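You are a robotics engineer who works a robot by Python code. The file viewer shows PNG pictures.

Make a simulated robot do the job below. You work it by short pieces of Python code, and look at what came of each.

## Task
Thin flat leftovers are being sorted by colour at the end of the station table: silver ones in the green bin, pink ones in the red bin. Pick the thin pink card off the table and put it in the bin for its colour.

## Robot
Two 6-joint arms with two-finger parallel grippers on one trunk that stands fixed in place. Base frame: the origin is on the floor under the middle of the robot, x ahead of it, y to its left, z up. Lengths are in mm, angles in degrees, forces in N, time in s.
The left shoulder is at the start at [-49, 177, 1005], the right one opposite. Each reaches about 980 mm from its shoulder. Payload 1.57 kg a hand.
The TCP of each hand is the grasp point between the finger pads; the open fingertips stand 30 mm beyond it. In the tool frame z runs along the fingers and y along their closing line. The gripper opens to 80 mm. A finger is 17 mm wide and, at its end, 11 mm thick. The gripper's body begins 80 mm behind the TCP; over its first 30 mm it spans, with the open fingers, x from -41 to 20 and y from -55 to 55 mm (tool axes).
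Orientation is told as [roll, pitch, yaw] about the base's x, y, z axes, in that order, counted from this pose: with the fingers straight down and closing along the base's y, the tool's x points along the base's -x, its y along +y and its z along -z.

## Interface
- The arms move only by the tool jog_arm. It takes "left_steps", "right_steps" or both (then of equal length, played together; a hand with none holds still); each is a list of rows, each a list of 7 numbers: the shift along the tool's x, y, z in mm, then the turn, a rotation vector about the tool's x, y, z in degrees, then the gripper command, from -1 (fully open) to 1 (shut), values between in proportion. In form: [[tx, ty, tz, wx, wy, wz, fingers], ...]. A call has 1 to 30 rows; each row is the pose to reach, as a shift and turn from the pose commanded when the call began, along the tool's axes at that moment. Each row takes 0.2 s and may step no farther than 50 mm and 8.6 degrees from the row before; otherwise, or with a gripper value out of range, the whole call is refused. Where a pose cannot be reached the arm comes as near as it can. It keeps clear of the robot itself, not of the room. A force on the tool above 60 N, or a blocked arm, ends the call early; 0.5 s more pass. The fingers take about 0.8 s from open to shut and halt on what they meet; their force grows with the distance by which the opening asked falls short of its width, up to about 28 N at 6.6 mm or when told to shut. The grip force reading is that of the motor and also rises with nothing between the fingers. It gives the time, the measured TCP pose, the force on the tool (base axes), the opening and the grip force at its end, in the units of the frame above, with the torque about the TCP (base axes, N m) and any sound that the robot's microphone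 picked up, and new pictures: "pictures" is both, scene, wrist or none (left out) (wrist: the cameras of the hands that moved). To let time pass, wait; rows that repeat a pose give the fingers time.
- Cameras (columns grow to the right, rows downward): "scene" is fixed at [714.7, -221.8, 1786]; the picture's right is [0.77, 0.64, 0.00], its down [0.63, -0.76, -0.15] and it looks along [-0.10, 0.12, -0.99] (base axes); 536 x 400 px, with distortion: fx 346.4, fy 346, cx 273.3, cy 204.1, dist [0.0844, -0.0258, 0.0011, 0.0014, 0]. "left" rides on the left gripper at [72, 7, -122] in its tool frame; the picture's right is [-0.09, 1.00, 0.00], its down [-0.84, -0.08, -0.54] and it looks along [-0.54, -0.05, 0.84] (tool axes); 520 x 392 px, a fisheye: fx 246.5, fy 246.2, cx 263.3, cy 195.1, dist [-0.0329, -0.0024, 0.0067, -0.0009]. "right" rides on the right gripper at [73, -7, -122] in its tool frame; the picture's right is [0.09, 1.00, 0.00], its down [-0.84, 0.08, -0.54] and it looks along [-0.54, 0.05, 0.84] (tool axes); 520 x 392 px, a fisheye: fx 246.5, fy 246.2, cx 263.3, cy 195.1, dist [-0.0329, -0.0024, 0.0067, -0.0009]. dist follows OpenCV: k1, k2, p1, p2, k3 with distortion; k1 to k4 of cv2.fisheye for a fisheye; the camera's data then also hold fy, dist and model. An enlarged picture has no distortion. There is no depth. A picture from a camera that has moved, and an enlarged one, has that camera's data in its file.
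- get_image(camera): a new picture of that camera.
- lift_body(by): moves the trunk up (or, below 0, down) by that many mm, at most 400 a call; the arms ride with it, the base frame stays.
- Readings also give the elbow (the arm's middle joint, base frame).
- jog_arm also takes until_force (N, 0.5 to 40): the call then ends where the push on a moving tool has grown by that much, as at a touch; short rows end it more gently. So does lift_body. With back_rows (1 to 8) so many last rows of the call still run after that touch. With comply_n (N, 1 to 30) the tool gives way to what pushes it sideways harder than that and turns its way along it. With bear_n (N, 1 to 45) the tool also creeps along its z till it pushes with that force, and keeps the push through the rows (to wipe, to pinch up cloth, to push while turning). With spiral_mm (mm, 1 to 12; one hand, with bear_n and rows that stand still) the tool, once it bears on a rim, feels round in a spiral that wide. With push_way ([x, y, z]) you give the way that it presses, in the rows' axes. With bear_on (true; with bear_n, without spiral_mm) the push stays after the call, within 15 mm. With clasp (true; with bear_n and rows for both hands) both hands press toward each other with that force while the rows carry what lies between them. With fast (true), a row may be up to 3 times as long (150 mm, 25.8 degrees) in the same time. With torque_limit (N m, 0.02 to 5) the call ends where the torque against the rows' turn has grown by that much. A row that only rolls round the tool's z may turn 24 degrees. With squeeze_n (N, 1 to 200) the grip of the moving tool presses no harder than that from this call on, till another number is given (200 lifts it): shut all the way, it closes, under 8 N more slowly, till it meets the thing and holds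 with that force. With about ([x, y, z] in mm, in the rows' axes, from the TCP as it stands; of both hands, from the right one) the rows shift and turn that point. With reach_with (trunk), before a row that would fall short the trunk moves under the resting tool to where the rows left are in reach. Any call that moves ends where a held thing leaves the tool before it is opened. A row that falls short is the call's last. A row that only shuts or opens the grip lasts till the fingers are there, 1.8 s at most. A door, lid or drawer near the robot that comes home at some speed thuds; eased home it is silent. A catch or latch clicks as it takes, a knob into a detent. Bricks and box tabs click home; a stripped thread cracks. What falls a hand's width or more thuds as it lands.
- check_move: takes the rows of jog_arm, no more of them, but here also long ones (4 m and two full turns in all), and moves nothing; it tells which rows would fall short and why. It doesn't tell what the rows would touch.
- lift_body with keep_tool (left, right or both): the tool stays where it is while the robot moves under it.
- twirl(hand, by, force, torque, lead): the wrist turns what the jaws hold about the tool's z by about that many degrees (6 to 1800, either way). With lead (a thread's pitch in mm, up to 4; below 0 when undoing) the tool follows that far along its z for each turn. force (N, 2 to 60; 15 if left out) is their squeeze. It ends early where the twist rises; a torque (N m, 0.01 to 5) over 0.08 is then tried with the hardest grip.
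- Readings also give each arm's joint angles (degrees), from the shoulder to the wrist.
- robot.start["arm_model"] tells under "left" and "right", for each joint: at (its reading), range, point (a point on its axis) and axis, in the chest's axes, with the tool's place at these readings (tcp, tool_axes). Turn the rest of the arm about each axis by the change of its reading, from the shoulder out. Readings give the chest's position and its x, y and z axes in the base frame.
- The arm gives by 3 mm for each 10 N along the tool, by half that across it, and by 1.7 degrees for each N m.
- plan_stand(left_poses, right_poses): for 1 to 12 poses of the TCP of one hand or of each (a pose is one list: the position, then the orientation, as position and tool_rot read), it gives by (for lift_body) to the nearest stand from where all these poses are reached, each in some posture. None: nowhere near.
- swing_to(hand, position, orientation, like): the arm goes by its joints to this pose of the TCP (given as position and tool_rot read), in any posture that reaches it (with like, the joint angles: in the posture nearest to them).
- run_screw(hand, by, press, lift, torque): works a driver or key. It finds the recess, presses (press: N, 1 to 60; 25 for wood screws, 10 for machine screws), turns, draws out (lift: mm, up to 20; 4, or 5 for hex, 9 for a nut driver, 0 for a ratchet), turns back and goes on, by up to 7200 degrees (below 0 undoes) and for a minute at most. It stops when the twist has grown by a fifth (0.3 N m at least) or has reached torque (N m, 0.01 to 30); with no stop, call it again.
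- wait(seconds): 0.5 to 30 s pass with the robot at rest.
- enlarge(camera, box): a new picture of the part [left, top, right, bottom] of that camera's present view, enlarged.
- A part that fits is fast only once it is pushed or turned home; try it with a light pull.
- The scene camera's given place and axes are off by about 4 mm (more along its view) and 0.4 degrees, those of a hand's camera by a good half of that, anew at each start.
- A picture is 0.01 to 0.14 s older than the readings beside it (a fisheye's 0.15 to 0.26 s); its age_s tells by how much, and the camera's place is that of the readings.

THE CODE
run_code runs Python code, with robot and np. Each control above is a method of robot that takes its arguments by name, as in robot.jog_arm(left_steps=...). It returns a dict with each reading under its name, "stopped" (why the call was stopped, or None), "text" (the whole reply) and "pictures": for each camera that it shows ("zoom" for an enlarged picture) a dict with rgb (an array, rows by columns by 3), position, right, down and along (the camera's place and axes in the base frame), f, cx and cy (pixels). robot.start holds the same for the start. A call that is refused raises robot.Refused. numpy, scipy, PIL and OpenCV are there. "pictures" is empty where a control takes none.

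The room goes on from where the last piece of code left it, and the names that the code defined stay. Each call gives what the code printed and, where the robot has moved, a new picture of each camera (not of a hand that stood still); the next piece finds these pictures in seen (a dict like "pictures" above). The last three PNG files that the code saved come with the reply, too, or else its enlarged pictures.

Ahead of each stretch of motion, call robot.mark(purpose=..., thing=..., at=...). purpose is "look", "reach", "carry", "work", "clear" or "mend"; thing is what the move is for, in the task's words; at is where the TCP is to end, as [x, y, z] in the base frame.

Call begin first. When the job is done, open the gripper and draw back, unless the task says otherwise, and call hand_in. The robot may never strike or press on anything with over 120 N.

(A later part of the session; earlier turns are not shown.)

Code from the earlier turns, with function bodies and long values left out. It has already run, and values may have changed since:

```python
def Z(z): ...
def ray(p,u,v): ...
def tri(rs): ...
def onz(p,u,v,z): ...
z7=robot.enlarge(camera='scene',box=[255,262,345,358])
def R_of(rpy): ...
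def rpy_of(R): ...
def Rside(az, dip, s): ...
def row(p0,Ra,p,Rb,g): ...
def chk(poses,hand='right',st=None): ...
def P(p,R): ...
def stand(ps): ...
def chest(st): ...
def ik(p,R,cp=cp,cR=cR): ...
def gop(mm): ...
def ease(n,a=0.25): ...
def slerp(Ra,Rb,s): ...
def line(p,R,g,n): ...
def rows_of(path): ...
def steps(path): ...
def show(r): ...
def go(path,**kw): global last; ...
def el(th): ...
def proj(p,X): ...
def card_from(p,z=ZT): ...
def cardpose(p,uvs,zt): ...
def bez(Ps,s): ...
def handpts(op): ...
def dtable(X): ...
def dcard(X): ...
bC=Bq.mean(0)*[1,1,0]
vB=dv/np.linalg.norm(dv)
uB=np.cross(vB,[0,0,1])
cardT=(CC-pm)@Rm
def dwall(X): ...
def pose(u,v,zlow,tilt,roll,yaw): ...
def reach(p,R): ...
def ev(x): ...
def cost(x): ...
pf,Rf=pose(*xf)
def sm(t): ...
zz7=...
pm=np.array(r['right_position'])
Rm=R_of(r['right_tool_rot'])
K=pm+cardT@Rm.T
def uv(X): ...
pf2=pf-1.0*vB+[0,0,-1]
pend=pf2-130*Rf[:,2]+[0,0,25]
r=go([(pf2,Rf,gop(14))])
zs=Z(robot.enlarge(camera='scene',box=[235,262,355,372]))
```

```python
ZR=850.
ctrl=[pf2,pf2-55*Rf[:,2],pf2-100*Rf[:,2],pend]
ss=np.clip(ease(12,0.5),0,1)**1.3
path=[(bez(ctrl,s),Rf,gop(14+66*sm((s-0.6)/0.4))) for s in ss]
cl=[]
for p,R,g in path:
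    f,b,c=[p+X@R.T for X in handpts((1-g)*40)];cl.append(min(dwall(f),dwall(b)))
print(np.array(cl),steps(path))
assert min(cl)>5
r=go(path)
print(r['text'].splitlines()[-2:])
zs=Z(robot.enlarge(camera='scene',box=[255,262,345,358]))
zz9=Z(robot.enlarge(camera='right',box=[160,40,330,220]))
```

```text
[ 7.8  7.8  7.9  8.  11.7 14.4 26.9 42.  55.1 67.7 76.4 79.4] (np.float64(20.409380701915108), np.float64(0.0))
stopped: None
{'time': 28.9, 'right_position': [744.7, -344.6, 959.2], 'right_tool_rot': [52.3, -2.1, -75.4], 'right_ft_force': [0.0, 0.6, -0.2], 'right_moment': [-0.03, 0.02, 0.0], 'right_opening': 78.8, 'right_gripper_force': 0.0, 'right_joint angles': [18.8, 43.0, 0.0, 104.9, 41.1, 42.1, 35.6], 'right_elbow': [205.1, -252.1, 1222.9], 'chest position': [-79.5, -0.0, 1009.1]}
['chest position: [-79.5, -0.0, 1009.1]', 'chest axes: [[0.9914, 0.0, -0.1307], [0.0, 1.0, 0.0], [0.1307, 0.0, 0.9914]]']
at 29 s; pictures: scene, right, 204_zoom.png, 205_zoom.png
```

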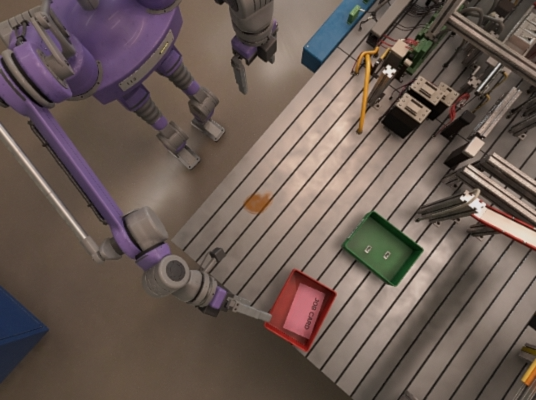

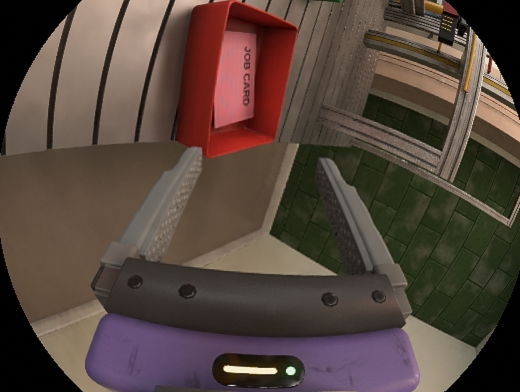

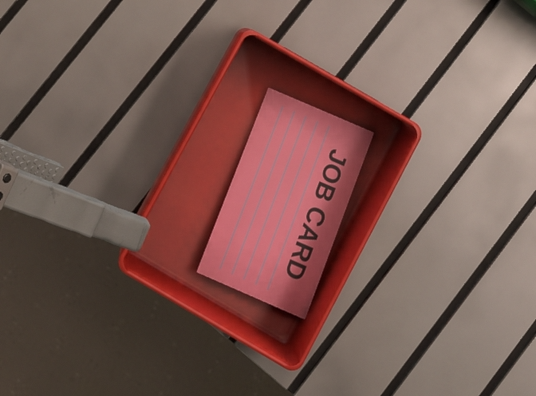

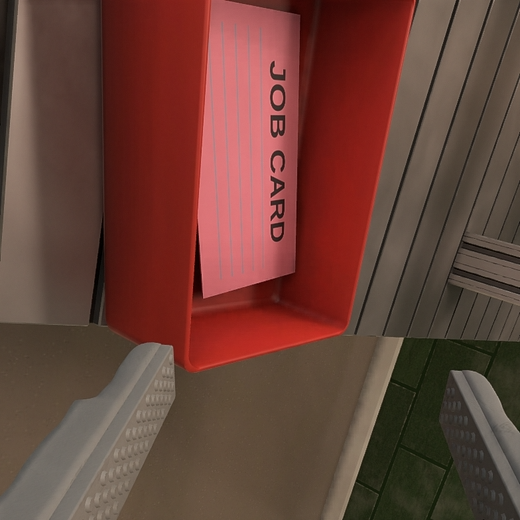

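```python
for a,b in [((197,272),(203,298)),((305,319),(295,272)),((373,133),(300,15))]:
    X,e=tri([ray(zs,*a),ray(zz9,*b)]);print(uv(X),e)
```

```text
[-12.6 -68.1 806.3] [0.5, 0.5]
[ 61.7 -60.3 807.8] [0.4, 0.4]
[ 48.   64.1 799.6] [0.9, 0.9]
at 29 s; pictures: none, as the robot has not moved
```

Request:
hand_in()

```text
Handed in.
```

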